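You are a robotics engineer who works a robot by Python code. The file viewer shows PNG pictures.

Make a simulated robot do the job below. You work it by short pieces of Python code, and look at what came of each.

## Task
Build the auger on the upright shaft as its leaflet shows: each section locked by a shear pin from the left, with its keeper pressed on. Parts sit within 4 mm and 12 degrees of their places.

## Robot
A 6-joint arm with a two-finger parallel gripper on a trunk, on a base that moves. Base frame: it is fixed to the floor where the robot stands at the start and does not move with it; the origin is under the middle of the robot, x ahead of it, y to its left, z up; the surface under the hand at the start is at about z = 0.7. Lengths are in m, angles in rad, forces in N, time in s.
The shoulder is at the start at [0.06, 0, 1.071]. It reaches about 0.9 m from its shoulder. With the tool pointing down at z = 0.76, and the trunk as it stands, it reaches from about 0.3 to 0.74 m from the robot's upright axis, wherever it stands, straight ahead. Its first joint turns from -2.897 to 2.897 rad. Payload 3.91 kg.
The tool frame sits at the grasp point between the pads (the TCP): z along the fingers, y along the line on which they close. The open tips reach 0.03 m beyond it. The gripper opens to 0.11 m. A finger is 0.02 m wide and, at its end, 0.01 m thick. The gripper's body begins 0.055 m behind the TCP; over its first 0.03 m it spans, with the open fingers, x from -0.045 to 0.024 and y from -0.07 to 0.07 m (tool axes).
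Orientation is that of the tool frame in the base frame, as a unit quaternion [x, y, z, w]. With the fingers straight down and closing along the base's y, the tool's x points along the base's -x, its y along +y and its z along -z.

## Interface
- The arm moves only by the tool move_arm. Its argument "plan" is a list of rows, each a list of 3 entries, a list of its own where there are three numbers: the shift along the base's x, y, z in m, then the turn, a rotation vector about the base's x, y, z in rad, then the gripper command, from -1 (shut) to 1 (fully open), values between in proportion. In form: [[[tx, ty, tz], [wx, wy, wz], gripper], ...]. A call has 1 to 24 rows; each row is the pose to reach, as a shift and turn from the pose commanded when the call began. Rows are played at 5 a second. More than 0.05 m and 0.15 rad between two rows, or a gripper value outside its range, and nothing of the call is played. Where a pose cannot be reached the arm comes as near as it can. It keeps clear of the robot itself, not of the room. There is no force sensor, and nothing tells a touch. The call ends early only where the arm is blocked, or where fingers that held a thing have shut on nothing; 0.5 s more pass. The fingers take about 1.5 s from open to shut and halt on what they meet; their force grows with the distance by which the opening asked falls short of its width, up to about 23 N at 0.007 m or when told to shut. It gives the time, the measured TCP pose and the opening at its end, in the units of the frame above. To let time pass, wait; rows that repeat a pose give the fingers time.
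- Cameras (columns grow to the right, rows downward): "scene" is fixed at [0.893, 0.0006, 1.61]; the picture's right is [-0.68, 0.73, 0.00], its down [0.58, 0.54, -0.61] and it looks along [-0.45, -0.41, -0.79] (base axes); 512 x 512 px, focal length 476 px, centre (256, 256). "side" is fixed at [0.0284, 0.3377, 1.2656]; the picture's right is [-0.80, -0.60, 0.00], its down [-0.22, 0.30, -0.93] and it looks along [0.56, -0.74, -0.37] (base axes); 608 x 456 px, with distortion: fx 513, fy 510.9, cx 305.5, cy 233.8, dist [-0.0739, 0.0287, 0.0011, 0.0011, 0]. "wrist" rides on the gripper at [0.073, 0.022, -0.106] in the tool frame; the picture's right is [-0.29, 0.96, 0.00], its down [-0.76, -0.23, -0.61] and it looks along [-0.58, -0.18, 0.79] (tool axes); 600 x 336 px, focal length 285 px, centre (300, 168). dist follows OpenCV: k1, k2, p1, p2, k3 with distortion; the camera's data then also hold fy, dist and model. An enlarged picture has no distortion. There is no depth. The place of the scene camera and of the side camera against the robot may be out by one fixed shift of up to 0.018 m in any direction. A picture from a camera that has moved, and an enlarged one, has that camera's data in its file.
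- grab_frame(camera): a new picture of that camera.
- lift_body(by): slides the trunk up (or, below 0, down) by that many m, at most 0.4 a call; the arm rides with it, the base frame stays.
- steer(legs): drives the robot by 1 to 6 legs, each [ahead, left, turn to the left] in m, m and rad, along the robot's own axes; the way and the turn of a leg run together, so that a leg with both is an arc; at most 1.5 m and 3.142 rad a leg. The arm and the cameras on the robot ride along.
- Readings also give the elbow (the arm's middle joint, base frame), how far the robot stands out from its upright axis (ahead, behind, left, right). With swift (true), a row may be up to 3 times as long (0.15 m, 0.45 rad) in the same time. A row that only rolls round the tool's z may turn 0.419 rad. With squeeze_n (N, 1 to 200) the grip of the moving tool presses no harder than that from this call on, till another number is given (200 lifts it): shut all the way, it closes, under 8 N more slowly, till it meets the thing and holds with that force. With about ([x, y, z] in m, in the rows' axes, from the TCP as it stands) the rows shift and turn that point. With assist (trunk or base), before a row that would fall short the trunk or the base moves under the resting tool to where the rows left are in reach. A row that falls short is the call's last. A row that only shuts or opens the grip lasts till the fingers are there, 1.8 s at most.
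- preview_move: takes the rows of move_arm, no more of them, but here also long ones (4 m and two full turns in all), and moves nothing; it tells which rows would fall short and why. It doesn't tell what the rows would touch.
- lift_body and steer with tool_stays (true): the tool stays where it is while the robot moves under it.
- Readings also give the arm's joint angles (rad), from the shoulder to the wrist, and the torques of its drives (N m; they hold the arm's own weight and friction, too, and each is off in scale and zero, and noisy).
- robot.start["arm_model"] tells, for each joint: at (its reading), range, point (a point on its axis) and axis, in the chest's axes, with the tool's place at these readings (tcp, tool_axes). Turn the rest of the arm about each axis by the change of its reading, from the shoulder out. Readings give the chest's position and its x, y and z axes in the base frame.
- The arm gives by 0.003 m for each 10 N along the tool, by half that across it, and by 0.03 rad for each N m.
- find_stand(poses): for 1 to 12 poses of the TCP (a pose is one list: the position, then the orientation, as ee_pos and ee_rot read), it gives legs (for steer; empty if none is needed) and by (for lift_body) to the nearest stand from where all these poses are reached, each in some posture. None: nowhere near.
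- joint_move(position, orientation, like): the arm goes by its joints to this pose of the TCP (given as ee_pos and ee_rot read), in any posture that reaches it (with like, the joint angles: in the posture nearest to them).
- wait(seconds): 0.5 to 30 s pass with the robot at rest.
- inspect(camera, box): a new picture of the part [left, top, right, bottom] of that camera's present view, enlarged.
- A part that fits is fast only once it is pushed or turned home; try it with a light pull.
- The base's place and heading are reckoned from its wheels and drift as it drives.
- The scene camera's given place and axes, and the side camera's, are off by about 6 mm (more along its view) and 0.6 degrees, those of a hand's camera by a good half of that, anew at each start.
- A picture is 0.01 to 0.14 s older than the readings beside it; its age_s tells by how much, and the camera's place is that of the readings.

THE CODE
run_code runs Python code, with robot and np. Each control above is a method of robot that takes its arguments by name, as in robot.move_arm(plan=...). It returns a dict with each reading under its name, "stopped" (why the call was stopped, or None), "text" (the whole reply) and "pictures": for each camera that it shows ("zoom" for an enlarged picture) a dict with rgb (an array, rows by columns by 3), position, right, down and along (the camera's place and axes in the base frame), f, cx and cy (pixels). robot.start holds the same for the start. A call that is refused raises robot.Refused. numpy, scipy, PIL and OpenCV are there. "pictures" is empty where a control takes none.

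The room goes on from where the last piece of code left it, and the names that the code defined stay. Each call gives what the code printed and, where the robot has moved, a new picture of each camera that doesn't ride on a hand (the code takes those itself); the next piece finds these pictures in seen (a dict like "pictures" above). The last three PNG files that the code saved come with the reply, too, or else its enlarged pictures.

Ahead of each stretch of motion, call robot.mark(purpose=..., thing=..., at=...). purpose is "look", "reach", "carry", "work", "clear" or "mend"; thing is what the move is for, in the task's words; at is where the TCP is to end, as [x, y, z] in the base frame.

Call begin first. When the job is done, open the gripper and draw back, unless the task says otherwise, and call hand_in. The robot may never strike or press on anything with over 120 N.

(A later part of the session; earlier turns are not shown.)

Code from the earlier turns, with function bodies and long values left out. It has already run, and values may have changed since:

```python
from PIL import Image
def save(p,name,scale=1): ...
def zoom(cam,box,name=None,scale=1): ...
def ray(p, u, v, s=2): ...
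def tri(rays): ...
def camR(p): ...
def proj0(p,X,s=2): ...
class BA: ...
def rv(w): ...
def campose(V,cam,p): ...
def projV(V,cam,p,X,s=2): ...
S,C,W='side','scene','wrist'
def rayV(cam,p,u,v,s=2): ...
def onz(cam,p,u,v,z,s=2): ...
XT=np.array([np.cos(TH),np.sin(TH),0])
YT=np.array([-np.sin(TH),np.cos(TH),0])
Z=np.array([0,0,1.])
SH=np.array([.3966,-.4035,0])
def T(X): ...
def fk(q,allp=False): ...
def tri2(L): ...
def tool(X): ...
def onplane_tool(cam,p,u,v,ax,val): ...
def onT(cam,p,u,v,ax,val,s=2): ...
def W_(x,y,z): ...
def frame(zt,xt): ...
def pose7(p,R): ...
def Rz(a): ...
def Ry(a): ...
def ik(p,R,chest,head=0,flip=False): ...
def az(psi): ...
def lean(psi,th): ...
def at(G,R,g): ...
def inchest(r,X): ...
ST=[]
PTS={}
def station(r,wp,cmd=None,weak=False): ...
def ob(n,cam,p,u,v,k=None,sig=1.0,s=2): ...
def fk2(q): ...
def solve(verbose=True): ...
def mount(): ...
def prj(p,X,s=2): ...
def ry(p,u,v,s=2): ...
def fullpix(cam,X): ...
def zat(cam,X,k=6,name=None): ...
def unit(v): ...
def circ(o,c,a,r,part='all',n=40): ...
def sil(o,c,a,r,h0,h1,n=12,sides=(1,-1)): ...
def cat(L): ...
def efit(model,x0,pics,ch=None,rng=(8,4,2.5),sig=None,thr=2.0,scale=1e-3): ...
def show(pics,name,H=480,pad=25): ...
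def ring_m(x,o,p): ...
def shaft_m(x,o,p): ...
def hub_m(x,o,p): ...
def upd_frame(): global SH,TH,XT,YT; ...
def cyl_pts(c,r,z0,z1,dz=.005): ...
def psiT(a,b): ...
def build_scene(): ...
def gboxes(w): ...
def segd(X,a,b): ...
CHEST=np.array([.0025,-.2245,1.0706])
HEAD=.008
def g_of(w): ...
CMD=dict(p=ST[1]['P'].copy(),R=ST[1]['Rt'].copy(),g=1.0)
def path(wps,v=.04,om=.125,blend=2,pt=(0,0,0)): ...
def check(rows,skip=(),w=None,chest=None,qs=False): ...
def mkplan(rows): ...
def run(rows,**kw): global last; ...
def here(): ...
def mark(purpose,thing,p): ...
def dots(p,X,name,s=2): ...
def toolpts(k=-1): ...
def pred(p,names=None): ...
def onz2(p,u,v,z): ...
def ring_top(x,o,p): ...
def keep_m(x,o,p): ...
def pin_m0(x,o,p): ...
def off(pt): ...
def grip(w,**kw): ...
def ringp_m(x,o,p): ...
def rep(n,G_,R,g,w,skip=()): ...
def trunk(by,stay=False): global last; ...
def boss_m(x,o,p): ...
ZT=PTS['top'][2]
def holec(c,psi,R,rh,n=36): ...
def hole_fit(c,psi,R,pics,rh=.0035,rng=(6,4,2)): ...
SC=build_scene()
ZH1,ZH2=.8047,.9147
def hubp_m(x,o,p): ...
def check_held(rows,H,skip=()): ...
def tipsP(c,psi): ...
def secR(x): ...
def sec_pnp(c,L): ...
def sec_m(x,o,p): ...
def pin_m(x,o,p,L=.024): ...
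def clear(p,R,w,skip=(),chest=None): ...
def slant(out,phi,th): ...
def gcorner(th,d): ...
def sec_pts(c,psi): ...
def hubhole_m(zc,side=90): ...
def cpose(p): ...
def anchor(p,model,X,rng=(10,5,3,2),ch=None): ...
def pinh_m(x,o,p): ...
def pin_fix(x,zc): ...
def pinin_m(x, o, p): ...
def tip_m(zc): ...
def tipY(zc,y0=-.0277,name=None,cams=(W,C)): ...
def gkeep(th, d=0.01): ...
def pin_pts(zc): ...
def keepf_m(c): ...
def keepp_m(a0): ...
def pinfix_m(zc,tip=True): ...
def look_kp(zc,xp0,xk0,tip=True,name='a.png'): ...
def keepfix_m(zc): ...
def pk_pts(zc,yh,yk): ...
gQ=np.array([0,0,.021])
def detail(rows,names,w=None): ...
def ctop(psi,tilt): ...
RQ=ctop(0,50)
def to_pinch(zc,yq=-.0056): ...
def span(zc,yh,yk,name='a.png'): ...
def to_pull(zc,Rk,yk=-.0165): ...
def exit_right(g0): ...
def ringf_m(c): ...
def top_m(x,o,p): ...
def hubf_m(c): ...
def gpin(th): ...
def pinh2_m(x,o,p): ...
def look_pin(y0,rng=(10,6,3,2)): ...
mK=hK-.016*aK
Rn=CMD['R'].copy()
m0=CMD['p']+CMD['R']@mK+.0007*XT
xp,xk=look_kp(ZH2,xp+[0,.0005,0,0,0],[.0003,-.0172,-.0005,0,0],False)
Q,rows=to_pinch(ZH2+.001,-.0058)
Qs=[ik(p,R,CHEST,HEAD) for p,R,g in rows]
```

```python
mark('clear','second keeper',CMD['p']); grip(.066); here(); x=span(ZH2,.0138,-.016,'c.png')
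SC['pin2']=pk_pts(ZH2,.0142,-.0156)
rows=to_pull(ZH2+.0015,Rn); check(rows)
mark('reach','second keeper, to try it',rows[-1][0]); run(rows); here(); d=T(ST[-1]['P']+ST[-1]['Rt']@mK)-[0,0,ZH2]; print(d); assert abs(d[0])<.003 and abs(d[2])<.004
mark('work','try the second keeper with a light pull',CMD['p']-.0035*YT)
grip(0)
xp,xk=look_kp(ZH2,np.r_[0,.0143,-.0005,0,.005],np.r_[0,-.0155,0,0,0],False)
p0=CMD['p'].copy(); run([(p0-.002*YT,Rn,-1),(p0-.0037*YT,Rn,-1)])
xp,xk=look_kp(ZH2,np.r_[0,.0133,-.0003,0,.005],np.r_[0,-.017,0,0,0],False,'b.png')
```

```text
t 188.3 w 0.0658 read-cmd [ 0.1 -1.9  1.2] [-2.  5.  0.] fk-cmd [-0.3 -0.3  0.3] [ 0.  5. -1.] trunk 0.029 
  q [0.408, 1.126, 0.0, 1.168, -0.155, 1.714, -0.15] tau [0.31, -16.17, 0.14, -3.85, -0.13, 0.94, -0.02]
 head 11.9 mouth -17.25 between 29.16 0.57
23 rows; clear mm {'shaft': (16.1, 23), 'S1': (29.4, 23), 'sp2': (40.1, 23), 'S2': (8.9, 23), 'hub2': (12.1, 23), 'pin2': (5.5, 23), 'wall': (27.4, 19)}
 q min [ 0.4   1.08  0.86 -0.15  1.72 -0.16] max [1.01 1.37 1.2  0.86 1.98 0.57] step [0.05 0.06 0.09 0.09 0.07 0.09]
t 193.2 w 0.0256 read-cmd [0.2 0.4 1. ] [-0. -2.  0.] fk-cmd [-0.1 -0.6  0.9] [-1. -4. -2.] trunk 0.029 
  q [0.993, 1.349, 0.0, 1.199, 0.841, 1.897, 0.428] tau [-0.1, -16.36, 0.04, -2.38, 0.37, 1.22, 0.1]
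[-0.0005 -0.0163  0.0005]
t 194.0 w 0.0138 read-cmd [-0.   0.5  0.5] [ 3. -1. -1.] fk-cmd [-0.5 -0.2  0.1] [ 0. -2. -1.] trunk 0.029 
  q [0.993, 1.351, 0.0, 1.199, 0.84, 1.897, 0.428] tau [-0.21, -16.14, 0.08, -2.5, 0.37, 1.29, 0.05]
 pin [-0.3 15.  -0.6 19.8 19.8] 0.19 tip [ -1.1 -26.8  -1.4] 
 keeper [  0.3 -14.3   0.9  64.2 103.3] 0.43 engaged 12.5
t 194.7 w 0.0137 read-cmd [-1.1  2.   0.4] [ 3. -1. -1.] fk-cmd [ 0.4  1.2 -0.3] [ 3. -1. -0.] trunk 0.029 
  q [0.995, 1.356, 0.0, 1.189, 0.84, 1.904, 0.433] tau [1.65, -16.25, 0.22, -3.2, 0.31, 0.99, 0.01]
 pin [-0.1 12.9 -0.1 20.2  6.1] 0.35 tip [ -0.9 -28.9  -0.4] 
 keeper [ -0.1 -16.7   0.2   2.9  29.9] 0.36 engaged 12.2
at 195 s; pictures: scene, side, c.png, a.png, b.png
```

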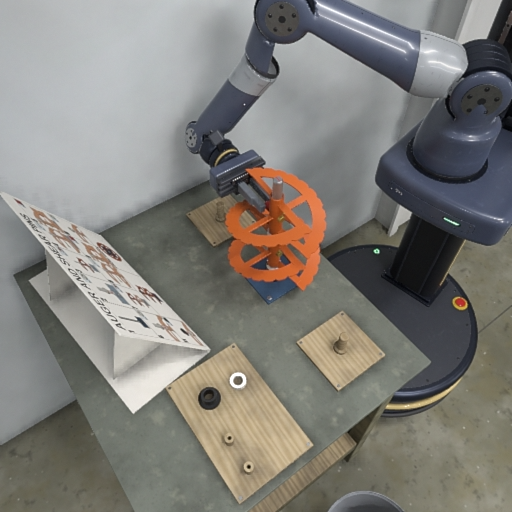

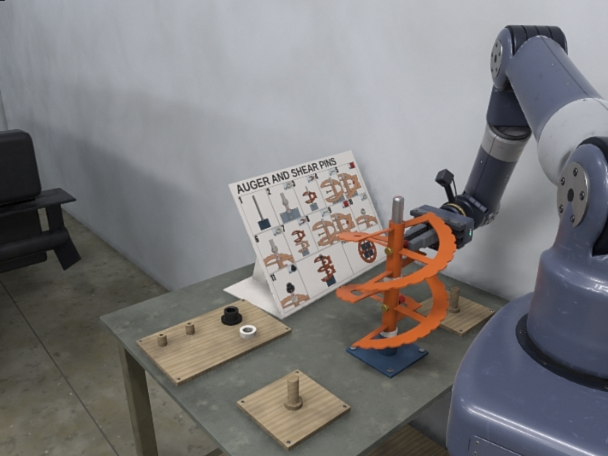

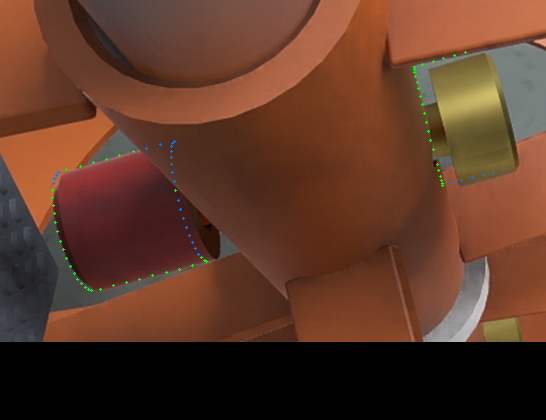

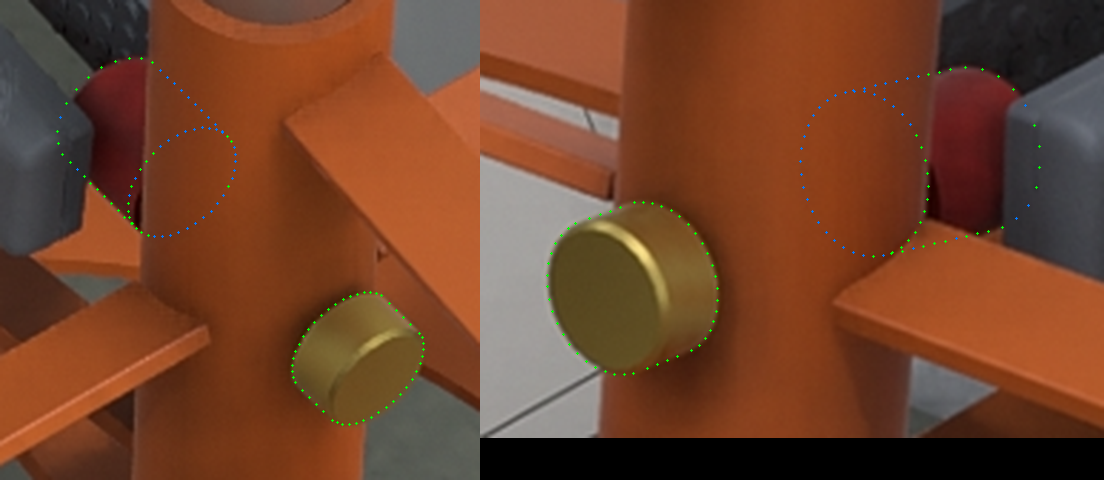

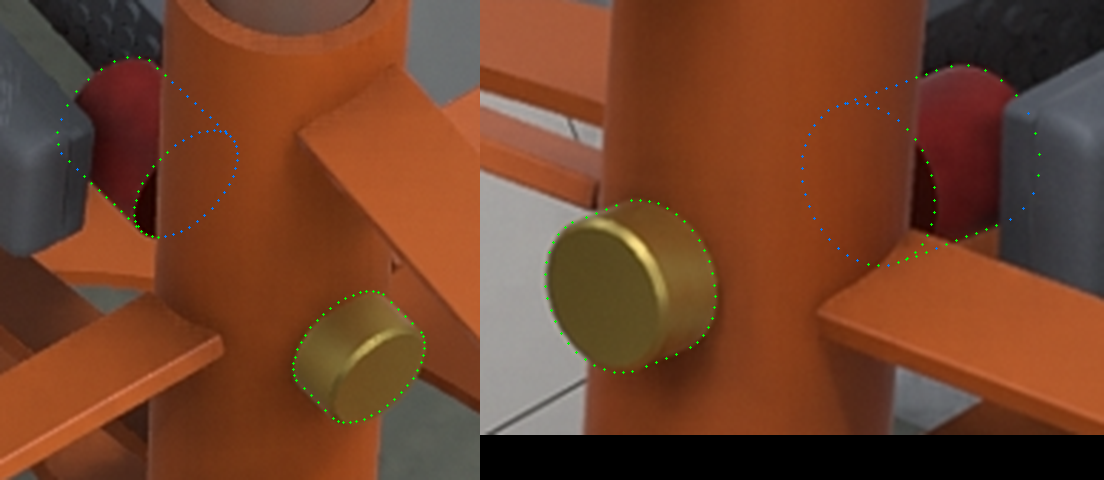

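```python
mark('clear','second keeper',CMD['p']); grip(.025); SC['pin2']=pk_pts(ZH2,.0133,-.0165)
gR=np.array([0,0,.0265]); Rr=lean(150,0); Gr=PTS['ring1']-.005*Z; g0=CMD['p']+CMD['R']@gR
pp=[zat(C,Gr),zat(S,Gr)]; x,e=efit(ringp_m,np.r_[Gr,0,0],pp,rng=(8,4,2.5)); print(Gr,x,e); assert np.linalg.norm(x[:3]-Gr)<.002 and e<.5
rows=path(exit_right(g0)+[(W_(.11,-.03,1.0),ctop(272,42),g_of(.04)),(W_(.18,.10,.97),lean(115,0),g_of(.05)),(Gr+.10*Z,Rr,None),(Gr+.025*Z,Rr,None,.028)],om=.14,pt=gR); check(rows)
check([(at(Gr,Rr,gR),Rr,g_of(.05))]); show(pp,'a.png',200)
```

```text
t 195.9 w 0.0251 read-cmd [-1.2 -0.9  0. ] [2. 0. 2.] fk-cmd [ 0.5 -0.4  0.2] [ 2. -1. -2.] trunk 0.029 
  q [0.997, 1.356, 0.0, 1.185, 0.84, 1.906, 0.435] tau [-0.27, -16.66, -0.04, -2.5, 0.36, 1.22, 0.08]
[ 0.6388 -0.2777  0.7134] [ 0.6385 -0.2777  0.7137  0.0016 -0.0079] 0.21
25 rows; clear mm {'shaft': (21.8, 1), 'ring1': (18.6, 25), 'bush': (31.5, 25), 'S1': (33.0, 1), 'sp2': (42.2, 1), 'S2': (14.2, 1), 'hub2': (17.8, 1), 'pin2': (5.0, 1), 'table': (26.4, 25), 'wall': (25.4, 4)}
 q min [ 0.1   0.85  0.93 -0.    0.83  0.44] max [1.01 1.38 1.2  0.87 1.93 1.07] step [0.09 0.08 0.05 0.12 0.09 0.11]
1 rows; clear mm {'ring1': (9.0, 1), 'bush': (24.4, 1), 'table': (1.4, 1)}
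 q min [ 0.1   1.44  0.9  -0.    0.81  0.63] max [ 0.1   1.44  0.9  -0.    0.81  0.63] step
at 196 s; pictures: scene, side, a.png
```

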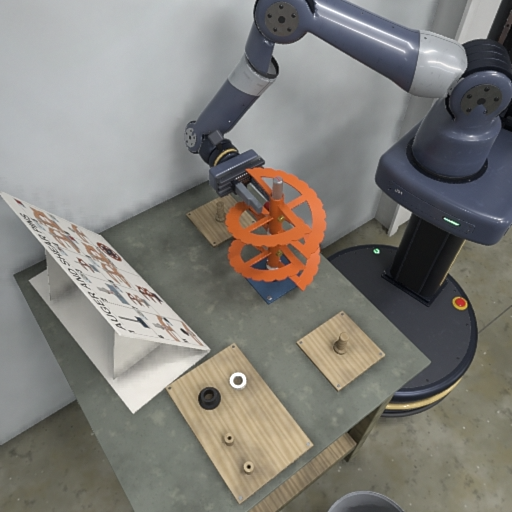

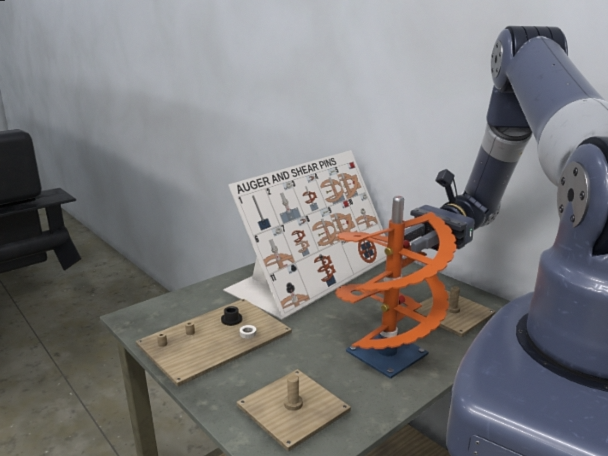

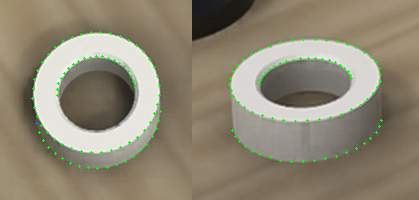

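```python
Gr=x[:3].copy(); gR=np.array([0,0,.027])
rows=path(exit_right(g0)+[(W_(.11,-.03,1.0),ctop(272,42),g_of(.04)),(W_(.18,.10,.97),lean(115,0),g_of(.05)),(Gr+.10*Z,Rr,None),(Gr+.025*Z,Rr,None,.03)],om=.146,pt=gR); check(rows)
mark('reach','third spacer',at(Gr,Rr,gR)); run(rows); here()
pw=zat(W,Gr,2.5); anchor(pw,ringf_m(Gr),Gr,(14,8,4,2)); show([pw],'a.png',300,60); o_=off(gR)+pw['dp']; print(off(gR),o_)
```

```text
24 rows; clear mm {'shaft': (21.8, 1), 'ring1': (19.4, 24), 'bush': (31.8, 24), 'S1': (33.0, 1), 'sp2': (42.2, 1), 'S2': (14.3, 1), 'hub2': (17.9, 1), 'pin2': (5.0, 1), 'table': (27.2, 24), 'wall': (24.9, 4)}
 q min [ 0.1   0.85  0.94 -0.    0.83  0.44] max [1.01 1.38 1.2  0.87 1.93 1.07] step [0.1  0.09 0.05 0.12 0.09 0.11]
t 201.8 w 0.0497 read-cmd [-1.8 -0.4 -0.2] [-3. -3. -2.] fk-cmd [-1.3 -0.2 -0.3] [-2. -2. -0.] trunk 0.029 
  q [0.101, 1.374, 0.0, 0.946, -0.002, 0.819, 0.632] tau [-0.3, -18.18, 0.01, -5.0, 0.09, 0.1, 0.0]
 anchor wrist [-0.49 -0.45  0.05] 0.51
[-0.0017 -0.0004 -0.0007] [-0.0012  0.0001 -0.0007]
at 202 s; pictures: scene, side, a.png
```

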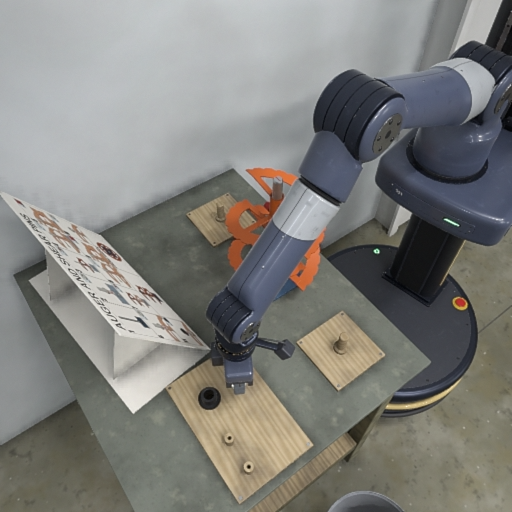

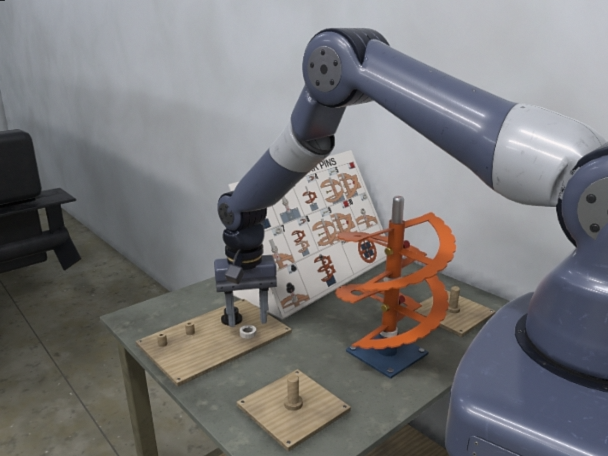

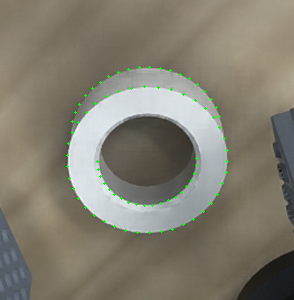

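```python
run(path([(Gr-[-.001,0,-.0003],Rr,None,.014)],pt=gR)); grip(0); assert .028<last['width']<.033
SC.pop('ring1'); Rr2=lean(180,0); g0=CMD['p']+CMD['R']@gR
HELD=gR+np.array([[.016*np.cos(a),.016*np.sin(a),.005] for a in np.linspace(0,6.28,16)])
rows=path([(g0+.06*Z,Rr,None,.03),(W_(.16,.125,.97),lean(165,0),None),(W_(.06,.05,1.05),lean(176,0),None),(W_(0,0,1.045),Rr2,None,.028),(W_(0,0,ZT+.014),Rr2,None,.016)],pt=gR); check(rows,w=.031); check_held(rows,HELD)
mark('carry','third spacer onto the shaft',at(W_(0,0,ZH2+.055),Rr2,gR)); run(rows); here(); s=ST[-1]
X=W_(0,0,ZT+.008); pp=[zat(C,X),zat(S,X)]
x,e=efit(ringp_m,np.r_[s['P']+s['Rt']@gR,0,0],pp,rng=(8,4,2.5)); print(x,e,'rel shaft',1000*(x[:3]-PTS['top'])); show(pp,'a.png',330,60)
```

```text
t 203.1 w 0.0497 read-cmd [-0.7 -1.1 -2. ] [-3. -3. -2.] fk-cmd [-0.7 -1.5  0.1] [-2. -3. -2.] trunk 0.029 
  q [0.103, 1.433, 0.0, 0.902, -0.002, 0.803, 0.632] tau [0.11, -17.76, 0.09, -4.39, 0.05, -0.07, -0.03]
t 203.8 w 0.0303 read-cmd [-0.7 -0.7 -1.7] [-4. -0. -2.] fk-cmd [-0.7 -0.5  0.3] [-2. -1. -1.] trunk 0.029 
  q [0.101, 1.433, 0.0, 0.901, -0.003, 0.806, 0.634] tau [-0.21, -18.19, 0.0, -4.67, 0.02, 0.08, 0.05]
17 rows; clear mm {'shaft': (12.6, 17), 'bush': (24.5, 1), 'table': (11.0, 1)}
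 q min [ 0.1   0.38  0.91 -0.    0.82 -0.28] max [0.49 1.42 1.76 0.   1.09 0.63] step [0.05 0.1  0.09 0.   0.05 0.1 ]
 held {'shaft': (11.0, 17), 'bush': (24.5, 1)}
t 207.7 w 0.0303 read-cmd [-0.3 -0.6 -0.2] [-2.  0. -2.] fk-cmd [ 1.1 -0.8 -0.9] [-3. -2. -2.] trunk 0.029 
  q [0.487, 0.408, 0.0, 1.761, -0.002, 0.97, -0.276] tau [-0.52, -9.53, 0.0, -5.87, 0.05, 0.08, 0.09]
[ 0.3962 -0.3973  1.0214 -0.0036 -0.0039] 0.18 rel shaft [-0.6109  0.5086 13.8149]
at 208 s; pictures: scene, side, a.png
```

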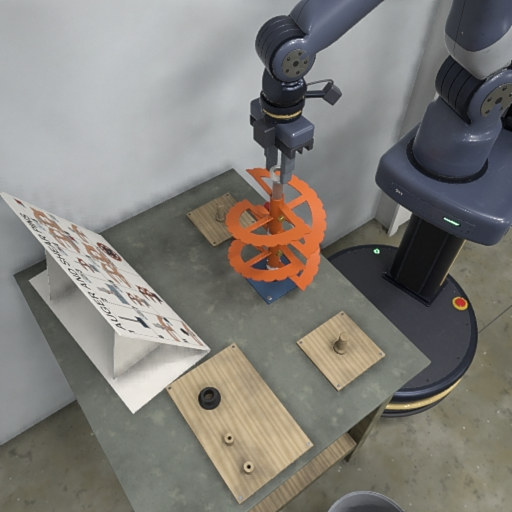

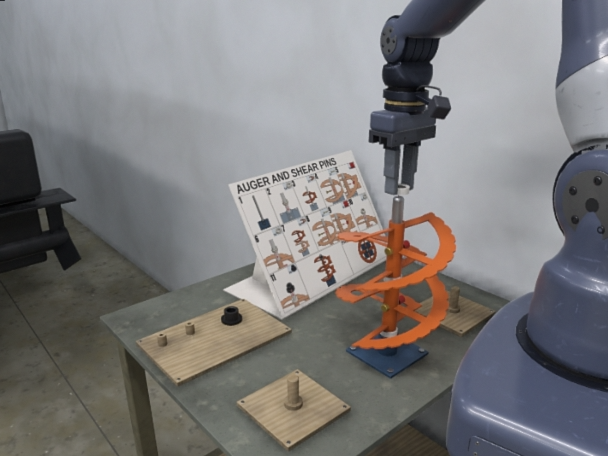

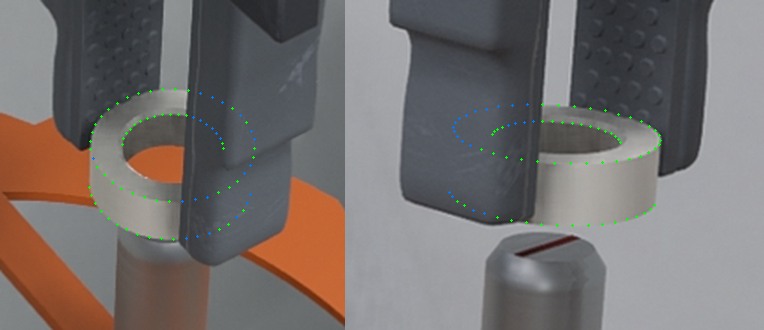

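```python
p0=CMD['p']+[.0005,-.0004,0]; dz=ZH2+.055-x[2]-.0008
run(path([(p0-.022*Z,Rr2,None,.008),(p0+(dz+.008)*Z,Rr2,None,.012),(p0+dz*Z,Rr2,None,.006)])); here()
X=W_(0,0,ZH2+.055); pp=[zat(C,X),zat(S,X)]
x,e=efit(ringp_m,np.r_[X,0,0],pp,rng=(8,4,2.5)); print(T(x[:3]),x[3:],e); show(pp,'a.png',300,60)
def bush_m(x,o,p):
    c=x[:3]; return cat([circ(o,c,Z,x[3],'all'),circ(o,c-Z*x[5],Z,x[4],'near'),circ(o,c-Z*x[6],Z,x[4],'near'),sil(o,c,Z,x[3],-.006,-.001,5),sil(o,c-Z*x[6],Z,x[4],.001,.004,4)])
BU=PTS['bush'].copy(); pp=[zat(C,BU),zat(S,BU)]
x,e=efit(bush_m,np.r_[BU,.0145,.0215,.019,.024],pp,rng=(6,4,2),thr=.8); print(BU,x,e); show(pp,'b.png',380); xb=x
```

```text
t 209.8 w 0.0303 read-cmd [-0.  -0.1  0.3] [-2.  0. -2.] fk-cmd [ 0.4 -0.2 -0.4] [-1.  1. -2.] trunk 0.029 
  q [0.487, 0.515, 0.0, 1.808, -0.002, 0.819, -0.276] tau [-0.68, -9.92, 0.08, -5.14, -0.07, 0.16, 0.09]
[-0.0004 -0.0001  0.9693] [ 0.0029 -0.0094] 0.28
[ 0.7    -0.2951  0.7325] [ 0.6999 -0.2949  0.7327  0.015   0.022   0.018   0.0238] 0.12
at 210 s; pictures: scene, side, a.png, b.png
```

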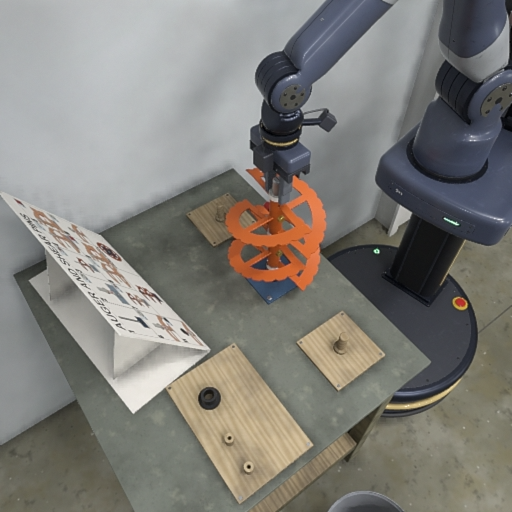

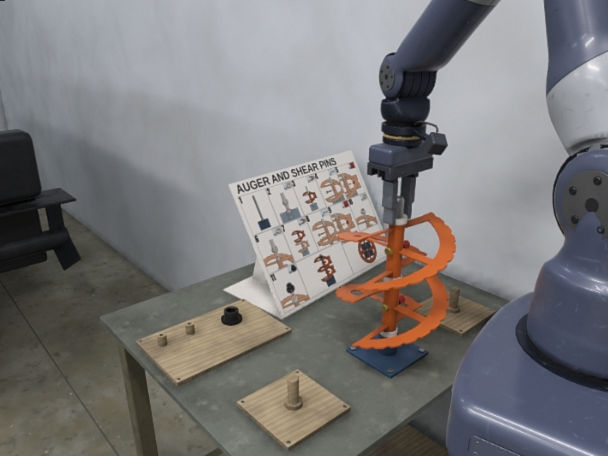

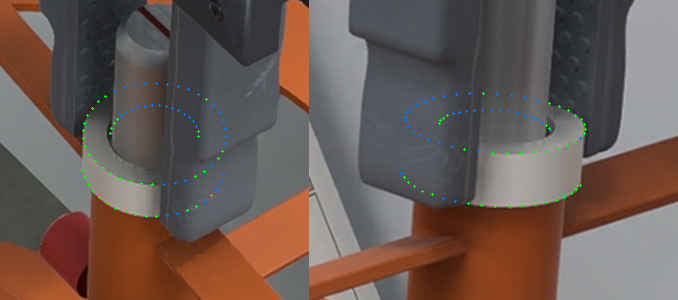

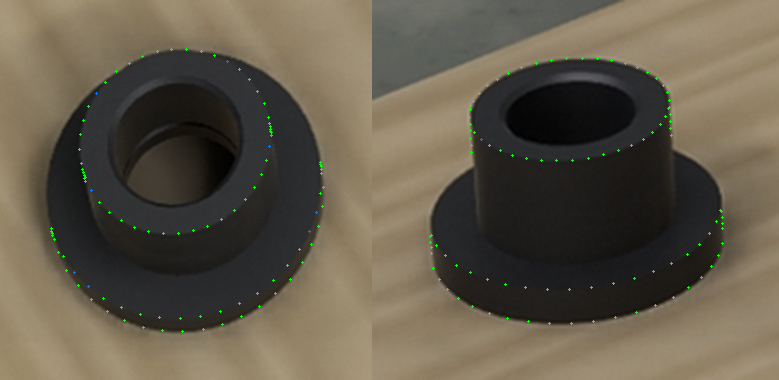

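```python
mark('clear','third spacer',CMD['p']+.06*Z); grip(.05); SC['sp3']=cyl_pts(SH,.016,ZH2+.05,ZH2+.06)
BU=xb[:3].copy(); gB=np.array([0,0,.0145]); Rb=lean(140,0); g0=CMD['p']+CMD['R']@gB
rows=path([(g0+.03*Z+.005*XT,Rr2,None,.022),(g0+.058*Z+.05*XT+.005*YT,Rr2,None,.035),(W_(.19,.13,.97),lean(155,0),None),(BU+.10*Z-.015*XT,Rb,None),(BU+.03*Z,Rb,None,.028)],pt=gB); check(rows); check([(at(BU,Rb,gB),Rb,g_of(.05))])
assert min(min(d for n,d in clear(p,R,.05)[1].items()) for p,R,g in rows)>.007
mark('reach','flanged bushing',at(BU,Rb,gB)); run(rows); here()
pw=zat(W,BU,2.5); anchor(pw,lambda x,o,p:bush_m(np.r_[BU+x[:3],xb[3:]],o,p),BU,(14,8,4,2)); show([pw],'a.png',300,60); o_=off(gB)+pw['dp']; print(off(gB),o_)
```

```text
t 210.4 w 0.0502 read-cmd [-0.5  0.   0.5] [-2.  0. -2.] fk-cmd [ 0.5 -0.3  0.4] [-2.  0. -2.] trunk 0.029 
  q [0.487, 0.513, 0.0, 1.808, -0.002, 0.82, -0.276] tau [0.0, -10.55, 0.26, -4.35, 0.02, 0.04, 0.02]
17 rows; clear mm {'shaft': (15.4, 1), 'leaf': (33.5, 17), 'bush': (17.2, 17), 'holders': (47.6, 17), 'S2': (13.6, 1), 'hub2': (13.3, 1), 'pin2': (49.6, 1), 'sp3': (9.0, 1), 'table': (38.7, 17)}
 q min [ 0.12  0.48  0.56 -0.    0.84 -0.28] max [0.49 1.51 1.8  0.   1.08 0.79] step [0.06 0.1  0.11 0.   0.07 0.14]
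1 rows; clear mm {'leaf': (29.0, 1), 'bush': (3.3, 1), 'holders': (43.3, 1), 'table': (8.7, 1)}
 q min [ 0.12  1.59  0.5  -0.    1.05  0.79] max [ 0.12  1.59  0.5  -0.    1.05  0.79] step 
t 214.1 w 0.0502 read-cmd [ 0.4 -0.4 -0.8] [-3.  4.  2.] fk-cmd [-0.4 -0.6 -0.5] [-3.  1.  3.] trunk 0.029 
  q [0.119, 1.515, 0.0, 0.562, -0.003, 1.065, 0.785] tau [-0.06, -19.74, 0.15, -5.86, 0.06, 0.0, -0.01]
 anchor wrist [ 0.05 -0.51  0.25] 0.11
[-0.0001 -0.0007 -0.0005] [-0.0001 -0.0002 -0.0008]
at 214 s; pictures: scene, side, a.png
```

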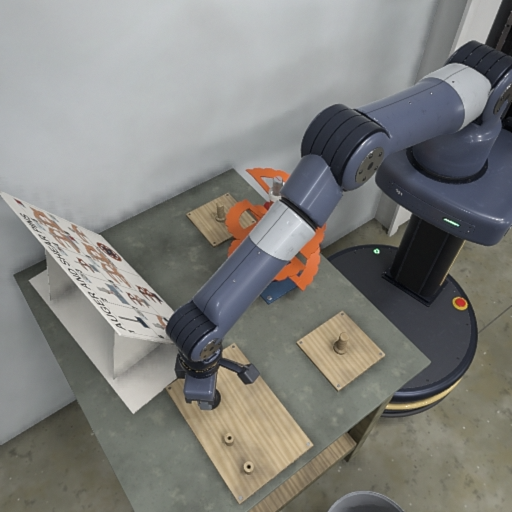

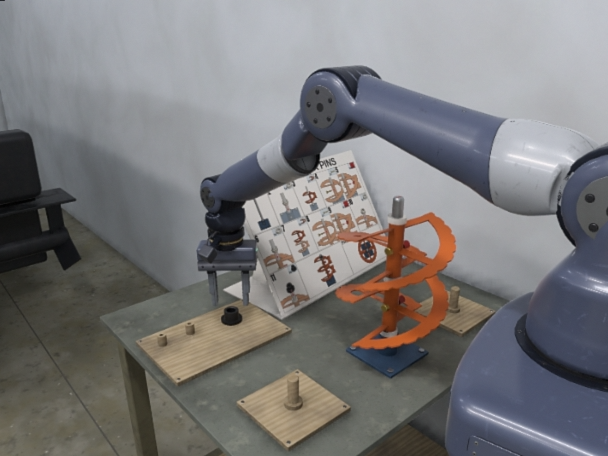

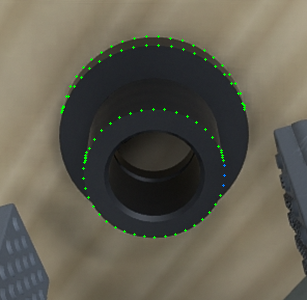

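```python
run(path([(BU+[0,.0002,.0004],Rb,None,.016)],pt=gB)); grip(0); assert .026<last['width']<.031
SC.pop('bush'); g0=CMD['p']+CMD['R']@gB
HELD=gB+np.array([[.022*np.cos(a),.022*np.sin(a),.024] for a in np.linspace(0,6.28,16)])
rows=path([(g0+.05*Z,Rb,None,.03),(W_(.19,.125,.98),lean(160,0),None),(W_(.07,.05,1.07),lean(175,0),None),(W_(0,0,1.063),Rr2,None,.028),(W_(0,0,ZT+.033),Rr2,None,.016)],pt=gB); check(rows,w=.029); check_held(rows,HELD)
mark('carry','flanged bushing onto the shaft',at(W_(0,0,ZH2+.084),Rr2,gB)); run(rows); here(); s=ST[-1]
X=W_(0,0,ZT+.015); pp=[zat(C,X),zat(S,X)]
bm=lambda x,o,p:bush_m(np.r_[x[:3],xb[3:]],o,p)
x,e=efit(bm,s['P']+s['Rt']@gB,pp,rng=(8,4,2.5)); print(x,e,'rel shaft',1000*(x[:3]-PTS['top'])); show(pp,'a.png',330,60)
```

```text
t 215.3 w 0.0502 read-cmd [-0.4 -1.2 -1. ] [-2.  1.  2.] fk-cmd [-0.5 -1.5 -0.1] [-3. -1.  3.] trunk 0.029 
  q [0.12, 1.583, 0.0, 0.51, -0.003, 1.047, 0.785] tau [0.14, -19.36, 0.18, -5.82, 0.01, -0.02, 0.0]
t 216.1 w 0.0286 read-cmd [-0.1 -0.9 -0.6] [-3.  4.  2.] fk-cmd [ 0.1 -0.9  0.3] [-3. -0.  2.] trunk 0.029 
  q [0.119, 1.585, 0.0, 0.504, -0.003, 1.052, 0.787] tau [-0.27, -19.44, 0.21, -6.05, 0.01, 0.08, 0.05]
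18 rows; clear mm {'shaft': (18.2, 18), 'leaf': (31.5, 1), 'table': (17.3, 1)}
 q min [ 0.12  0.37  0.52 -0.    0.99 -0.28] max [0.49 1.57 1.75 0.   1.12 0.79] step [0.05 0.11 0.12 0.   0.03 0.1 ]
 held {'shaft': (15.2, 18), 'sp3': (42.2, 18)}
t 220.1 w 0.0286 read-cmd [-2.   0.7  0.5] [-0. -0.  2.] fk-cmd [-1.1 -1.  -0.2] [ 1. -2. -1.] trunk 0.029 
  q [0.492, 0.391, 0.0, 1.758, 0.002, 0.991, -0.284] tau [-0.47, -9.23, 0.12, -5.5, 0.0, 0.01, 0.1]
[ 0.3947 -0.3978  1.0407] 0.45 rel shaft [-2.1224  0.0055 33.1717]
at 220 s; pictures: scene, side, a.png
```

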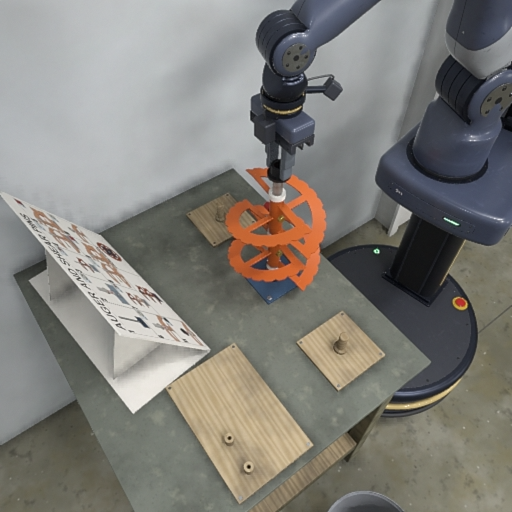

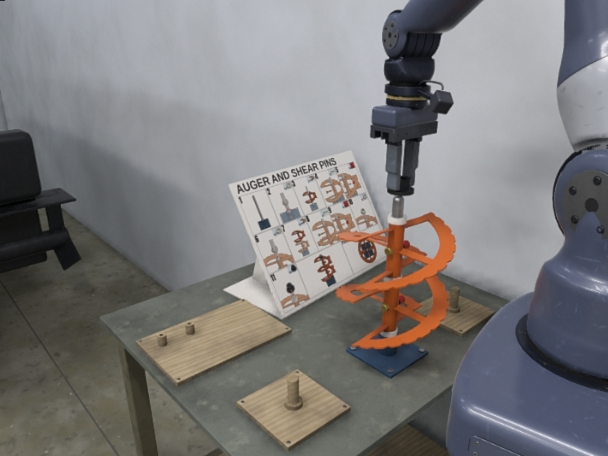

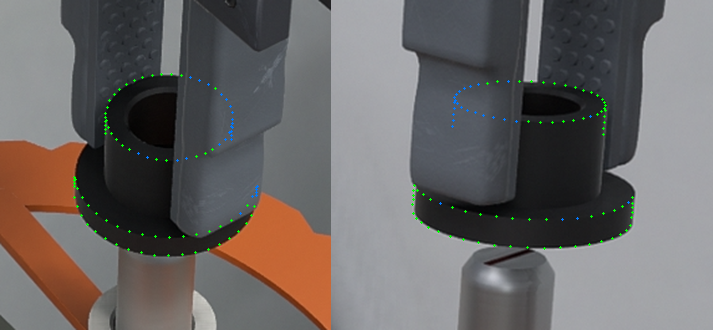

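```python
import inspect as _i
print(CMD, x, gB, W_(0,0,.9983))
```

```text
{'p': array([ 0.3968, -0.3978,  1.055 ]), 'R': array([[-0.9801,  0.1986,  0.    ],
       [ 0.1986,  0.9801,  0.    ],
       [ 0.    ,  0.    , -1.    ]]), 'g': -1.0} [ 0.3947 -0.3978  1.0407] [0.     0.     0.0145] [ 0.3968 -0.3978  0.9983]
at 220 s; pictures: none, as the robot has not moved
```

```python
p0=CMD['p']+[.0018,0,0]; dz=-(x[2]-.9983)-.001
mark('carry','flanged bushing',p0+dz*Z)
rows=path([(p0-.003*Z,Rr2,None,.004),(p0-.025*Z,Rr2,None,.007),(p0+dz*Z,Rr2,None,.006)])
r=run(rows)
wp=here(); X=W_(0,0,.985)
pp=[zat(C,X),zat(S,X)]
xb,e=efit(bm,W_(0,0,.9983),pp,rng=(8,4,2.5)); print(xb,e,1000*(xb-W_(0,0,.9983)))
show(pp,'a.png',pad=70)
Image.fromarray(wp['rgb']).save('b.png')
```

```text
t 222.7 w 0.0286 read-cmd [-0.6 -0.9  1.7] [-0. -0.  2.] fk-cmd [ 0.2 -1.4  1.8] [ 0. -3. -1.] trunk 0.029 
  q [0.489, 0.478, 0.0, 1.792, 0.002, 0.869, -0.281] tau [-0.68, -9.43, 0.1, -5.79, 0.02, -0.21, 0.13]
[ 0.397  -0.398   0.9983] 0.19 [ 0.1778 -0.1423 -0.0333]
at 223 s; pictures: scene, side, a.png, b.png
```

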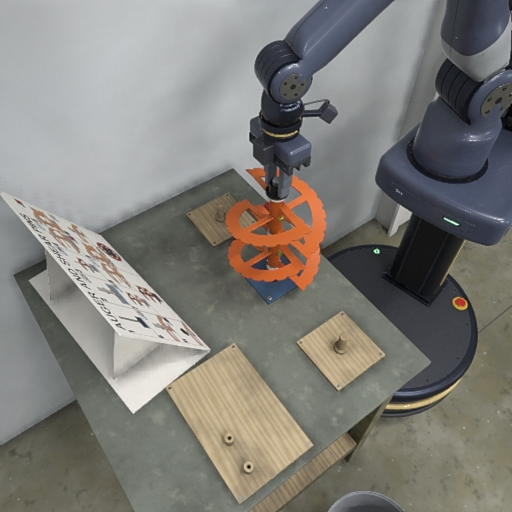

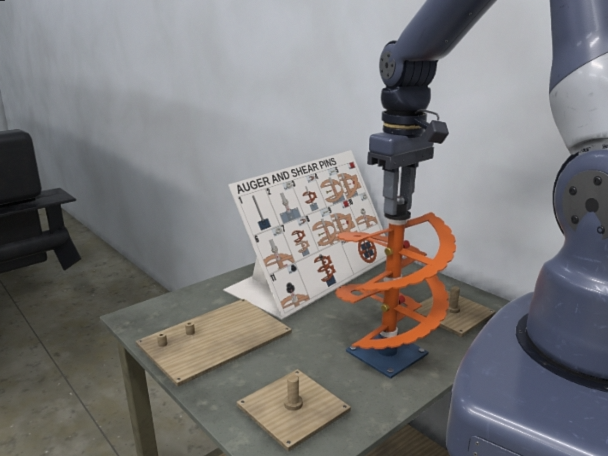

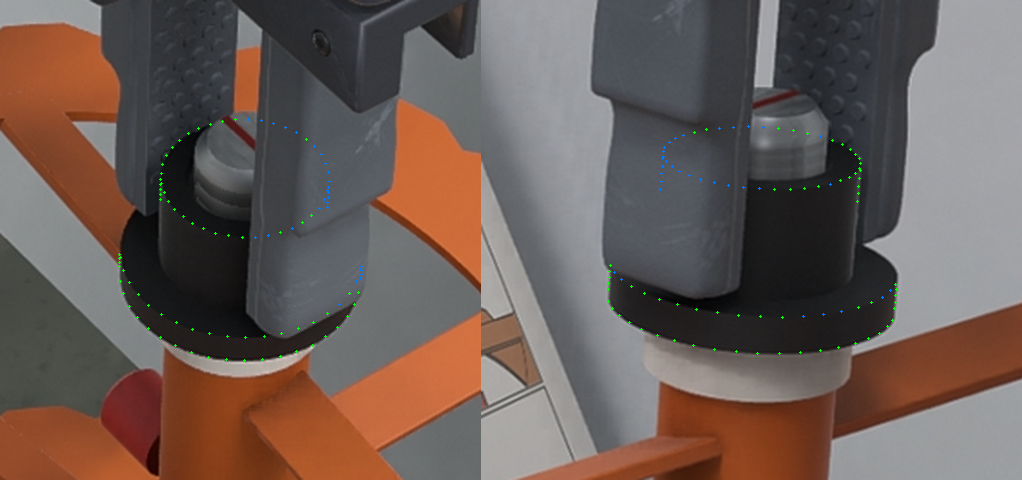

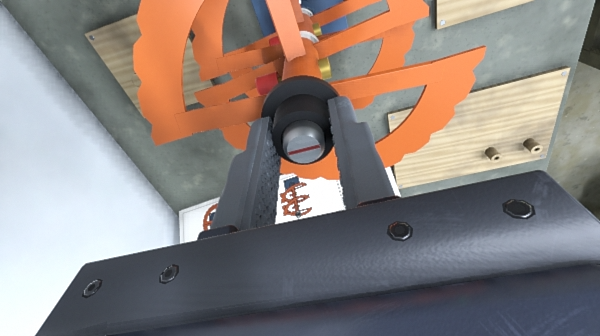

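```python
for nm,box in (('a.png',[225,145,405,320]),('b.png',[262,235,362,315]),('c.png',[300,165,400,270])):
    r_=robot.inspect(camera='side',box=box); im=Image.fromarray(r_['pictures']['zoom']['rgb']); im.resize((im.width*2,im.height*2),Image.LANCZOS).save(nm)
```

```text
at 223 s; pictures: a.png, b.png, c.png
```

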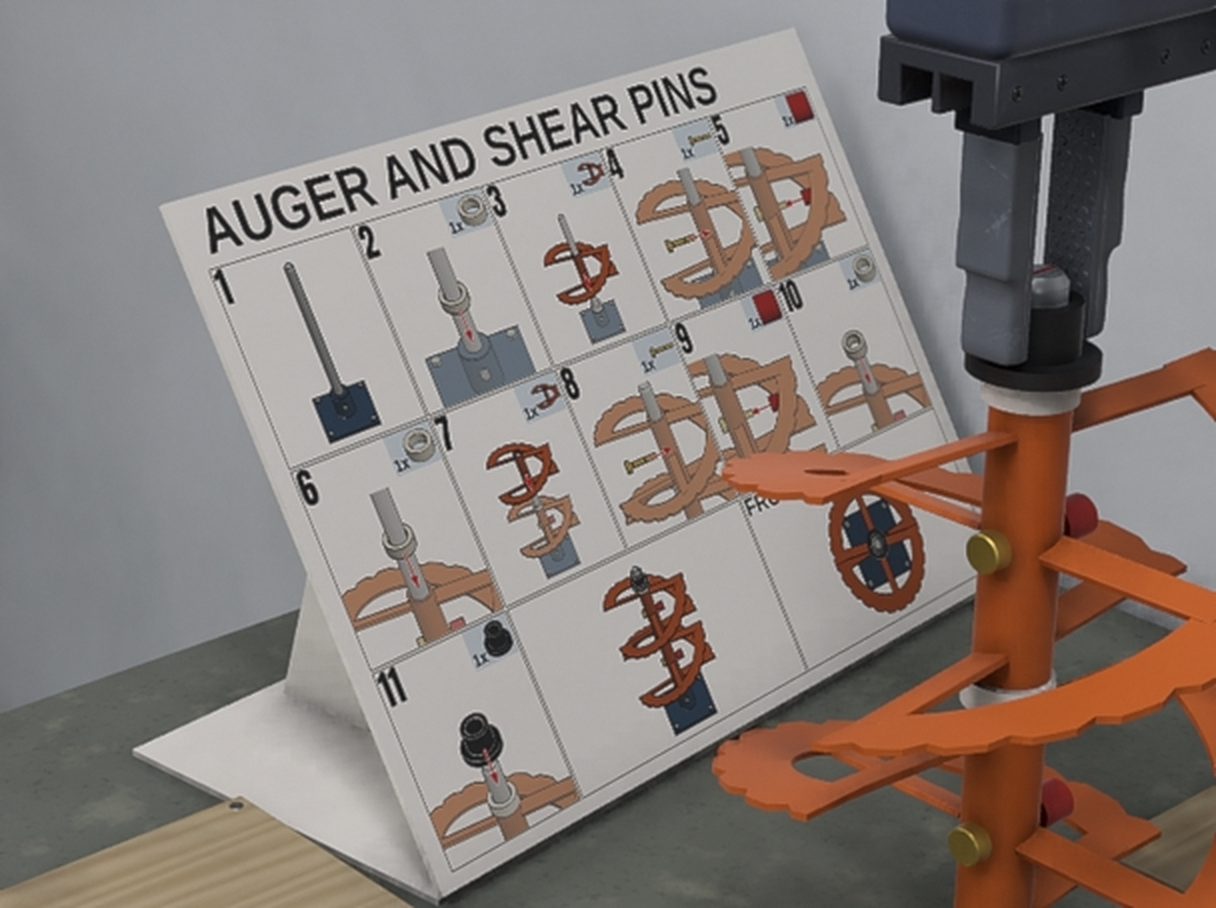

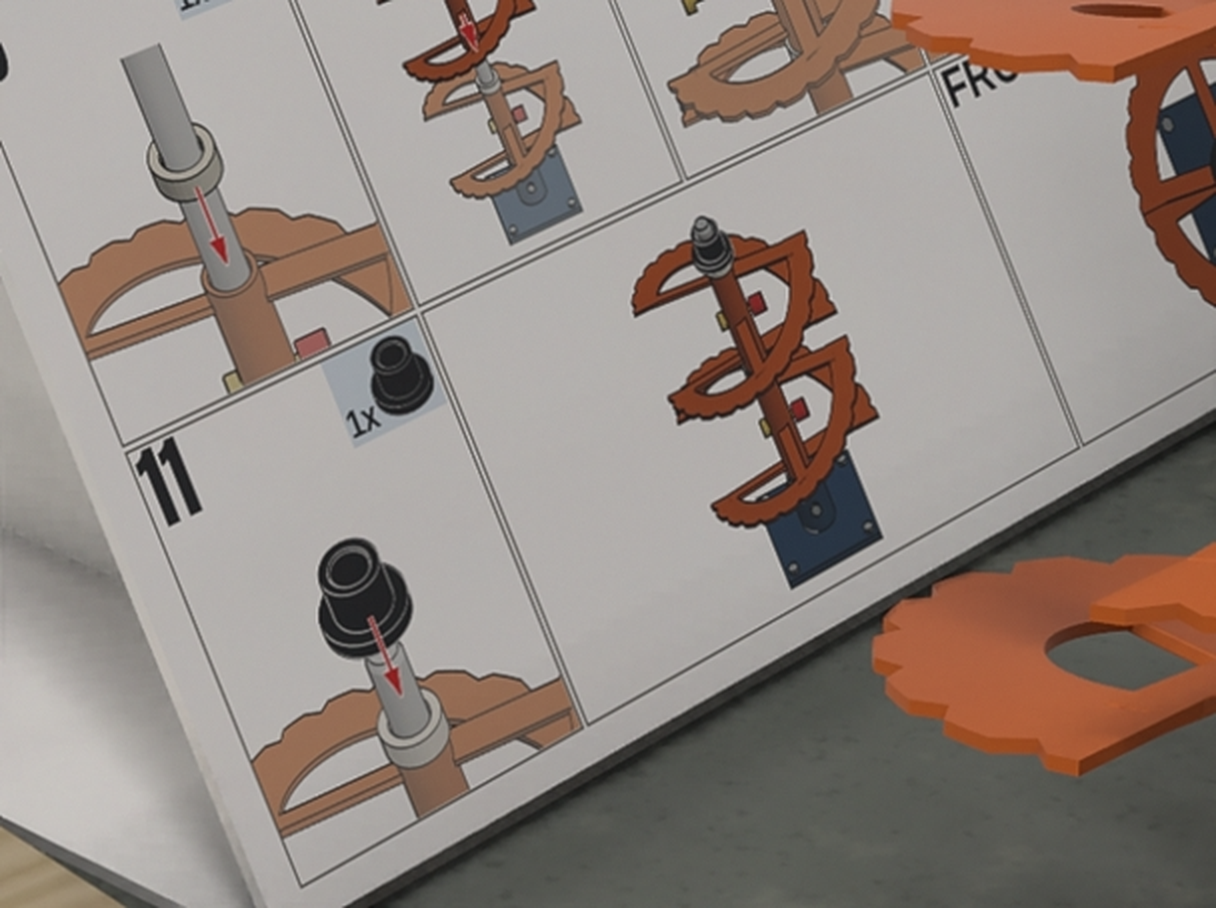

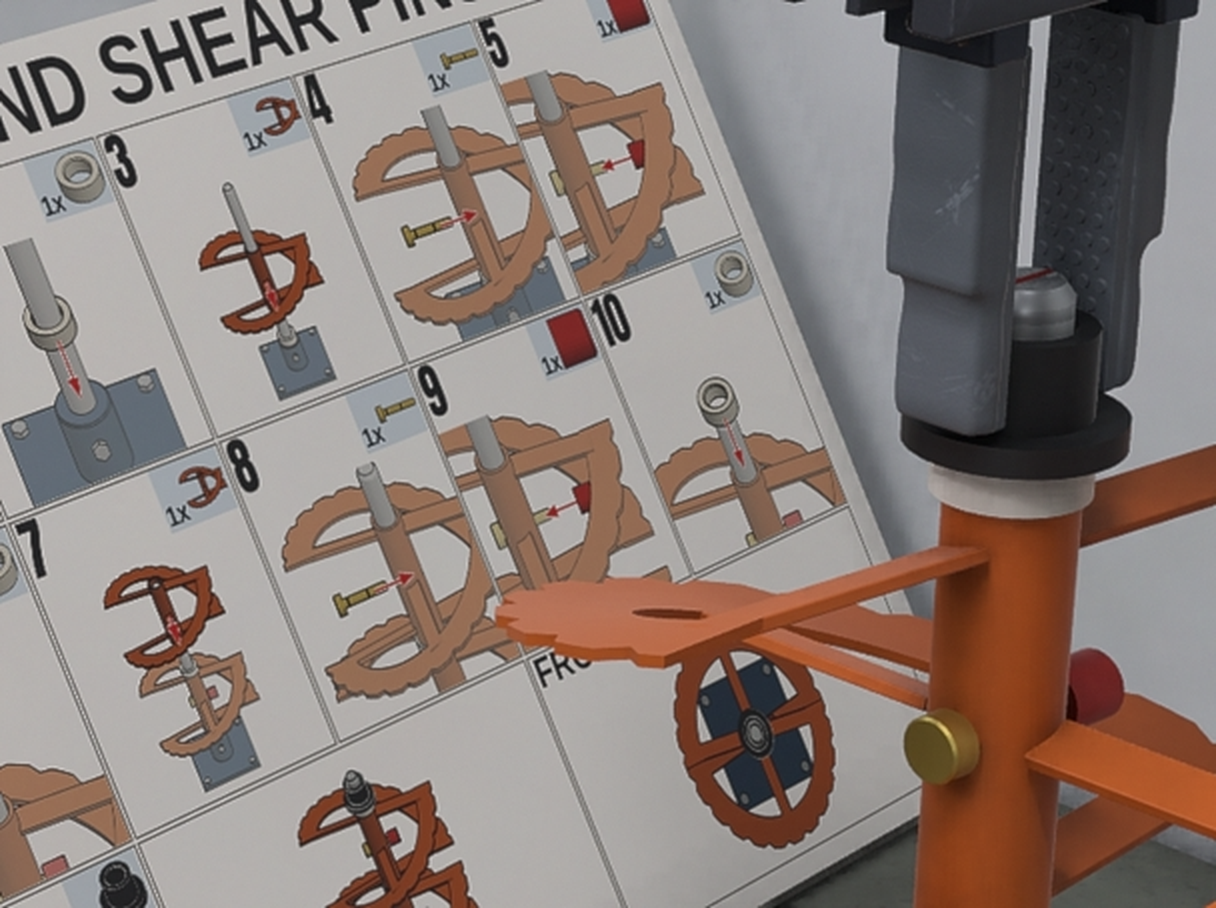

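```python
p0=CMD['p'].copy(); pe=p0+.13*Z-.02*XT+.04*YT
sv=dict(CMD); CMD['g']=g_of(.05)
rows=path([(p0+.06*Z,Rr2,g_of(.08),.025),(pe,Rr2,1.0,.035)])
CMD.update(sv)
rows=[(p0.copy(),Rr2,g_of(.05))]+rows
pv=robot.preview_move(plan=mkplan(rows)); print(pv['text'])
```

```text
every row is in reach
at 223 s; pictures: scene, side
```

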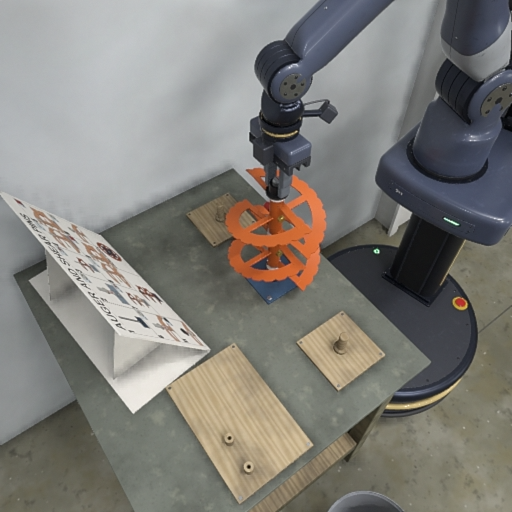

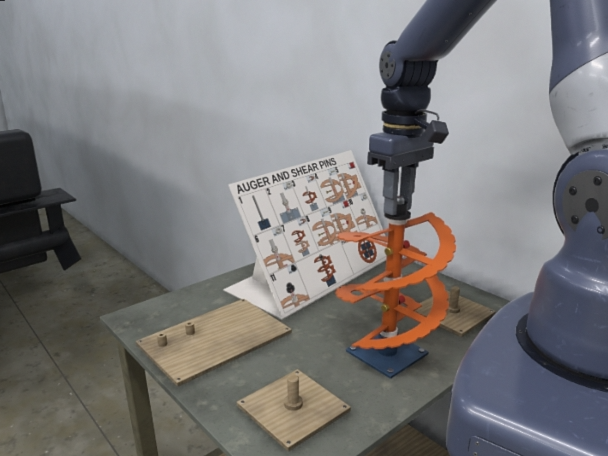

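```python
mark('clear','flanged bushing',pe)
r=run(rows)
wp=here(); X=W_(0,0,.985)
pp=[zat(C,X),zat(S,X)]
xb,e=efit(bm,W_(0,0,.9983),pp,rng=(8,4,2.5)); print(xb,e,1000*(xb-W_(0,0,.9983)))
def cat(ps,name,H=620):
    ims=[Image.fromarray(p['rgb']) for p in ps]; ims=[i.resize((int(i.width*H/i.height),H),Image.LANCZOS) for i in ims]
    M=Image.new('RGB',(sum(i.width for i in ims),H)); x_=0
    for i in ims: M.paste(i,(x_,0)); x_+=i.width
    M.save(name)
cat([zat(S,W_(0,0,.87),2.4),zat(C,W_(0,0,.87),3.2)],'a.png',720)
cat([zat(S,W_(0,0,ZH1-.015),6),zat(S,W_(0,0,ZH2+.03),6)],'b.png')
cat([wp,zat(W,W_(0,0,ZH2-.02),4)],'c.png',450)
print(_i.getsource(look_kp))
```

```text
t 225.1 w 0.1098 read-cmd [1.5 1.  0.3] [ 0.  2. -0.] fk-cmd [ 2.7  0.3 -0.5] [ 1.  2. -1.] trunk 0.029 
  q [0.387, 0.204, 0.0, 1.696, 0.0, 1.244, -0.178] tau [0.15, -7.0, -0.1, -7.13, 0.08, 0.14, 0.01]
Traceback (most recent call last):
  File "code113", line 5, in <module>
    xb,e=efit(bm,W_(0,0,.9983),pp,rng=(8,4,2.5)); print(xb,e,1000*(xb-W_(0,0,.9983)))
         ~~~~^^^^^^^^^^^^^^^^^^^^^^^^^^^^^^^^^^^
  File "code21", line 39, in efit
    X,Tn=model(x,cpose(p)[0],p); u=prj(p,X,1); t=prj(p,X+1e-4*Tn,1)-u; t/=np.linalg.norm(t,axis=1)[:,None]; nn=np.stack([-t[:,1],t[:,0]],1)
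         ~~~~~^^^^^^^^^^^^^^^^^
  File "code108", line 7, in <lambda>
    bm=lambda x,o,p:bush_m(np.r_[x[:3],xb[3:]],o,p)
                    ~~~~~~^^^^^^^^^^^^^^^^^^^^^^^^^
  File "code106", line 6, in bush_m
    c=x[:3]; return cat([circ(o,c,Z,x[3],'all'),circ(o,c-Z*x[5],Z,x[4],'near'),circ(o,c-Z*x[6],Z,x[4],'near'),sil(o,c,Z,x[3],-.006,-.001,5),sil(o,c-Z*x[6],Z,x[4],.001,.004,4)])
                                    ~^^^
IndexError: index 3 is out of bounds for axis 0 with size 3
at 225 s; pictures: scene, side, 480_zoom.png, 481_zoom.png
```

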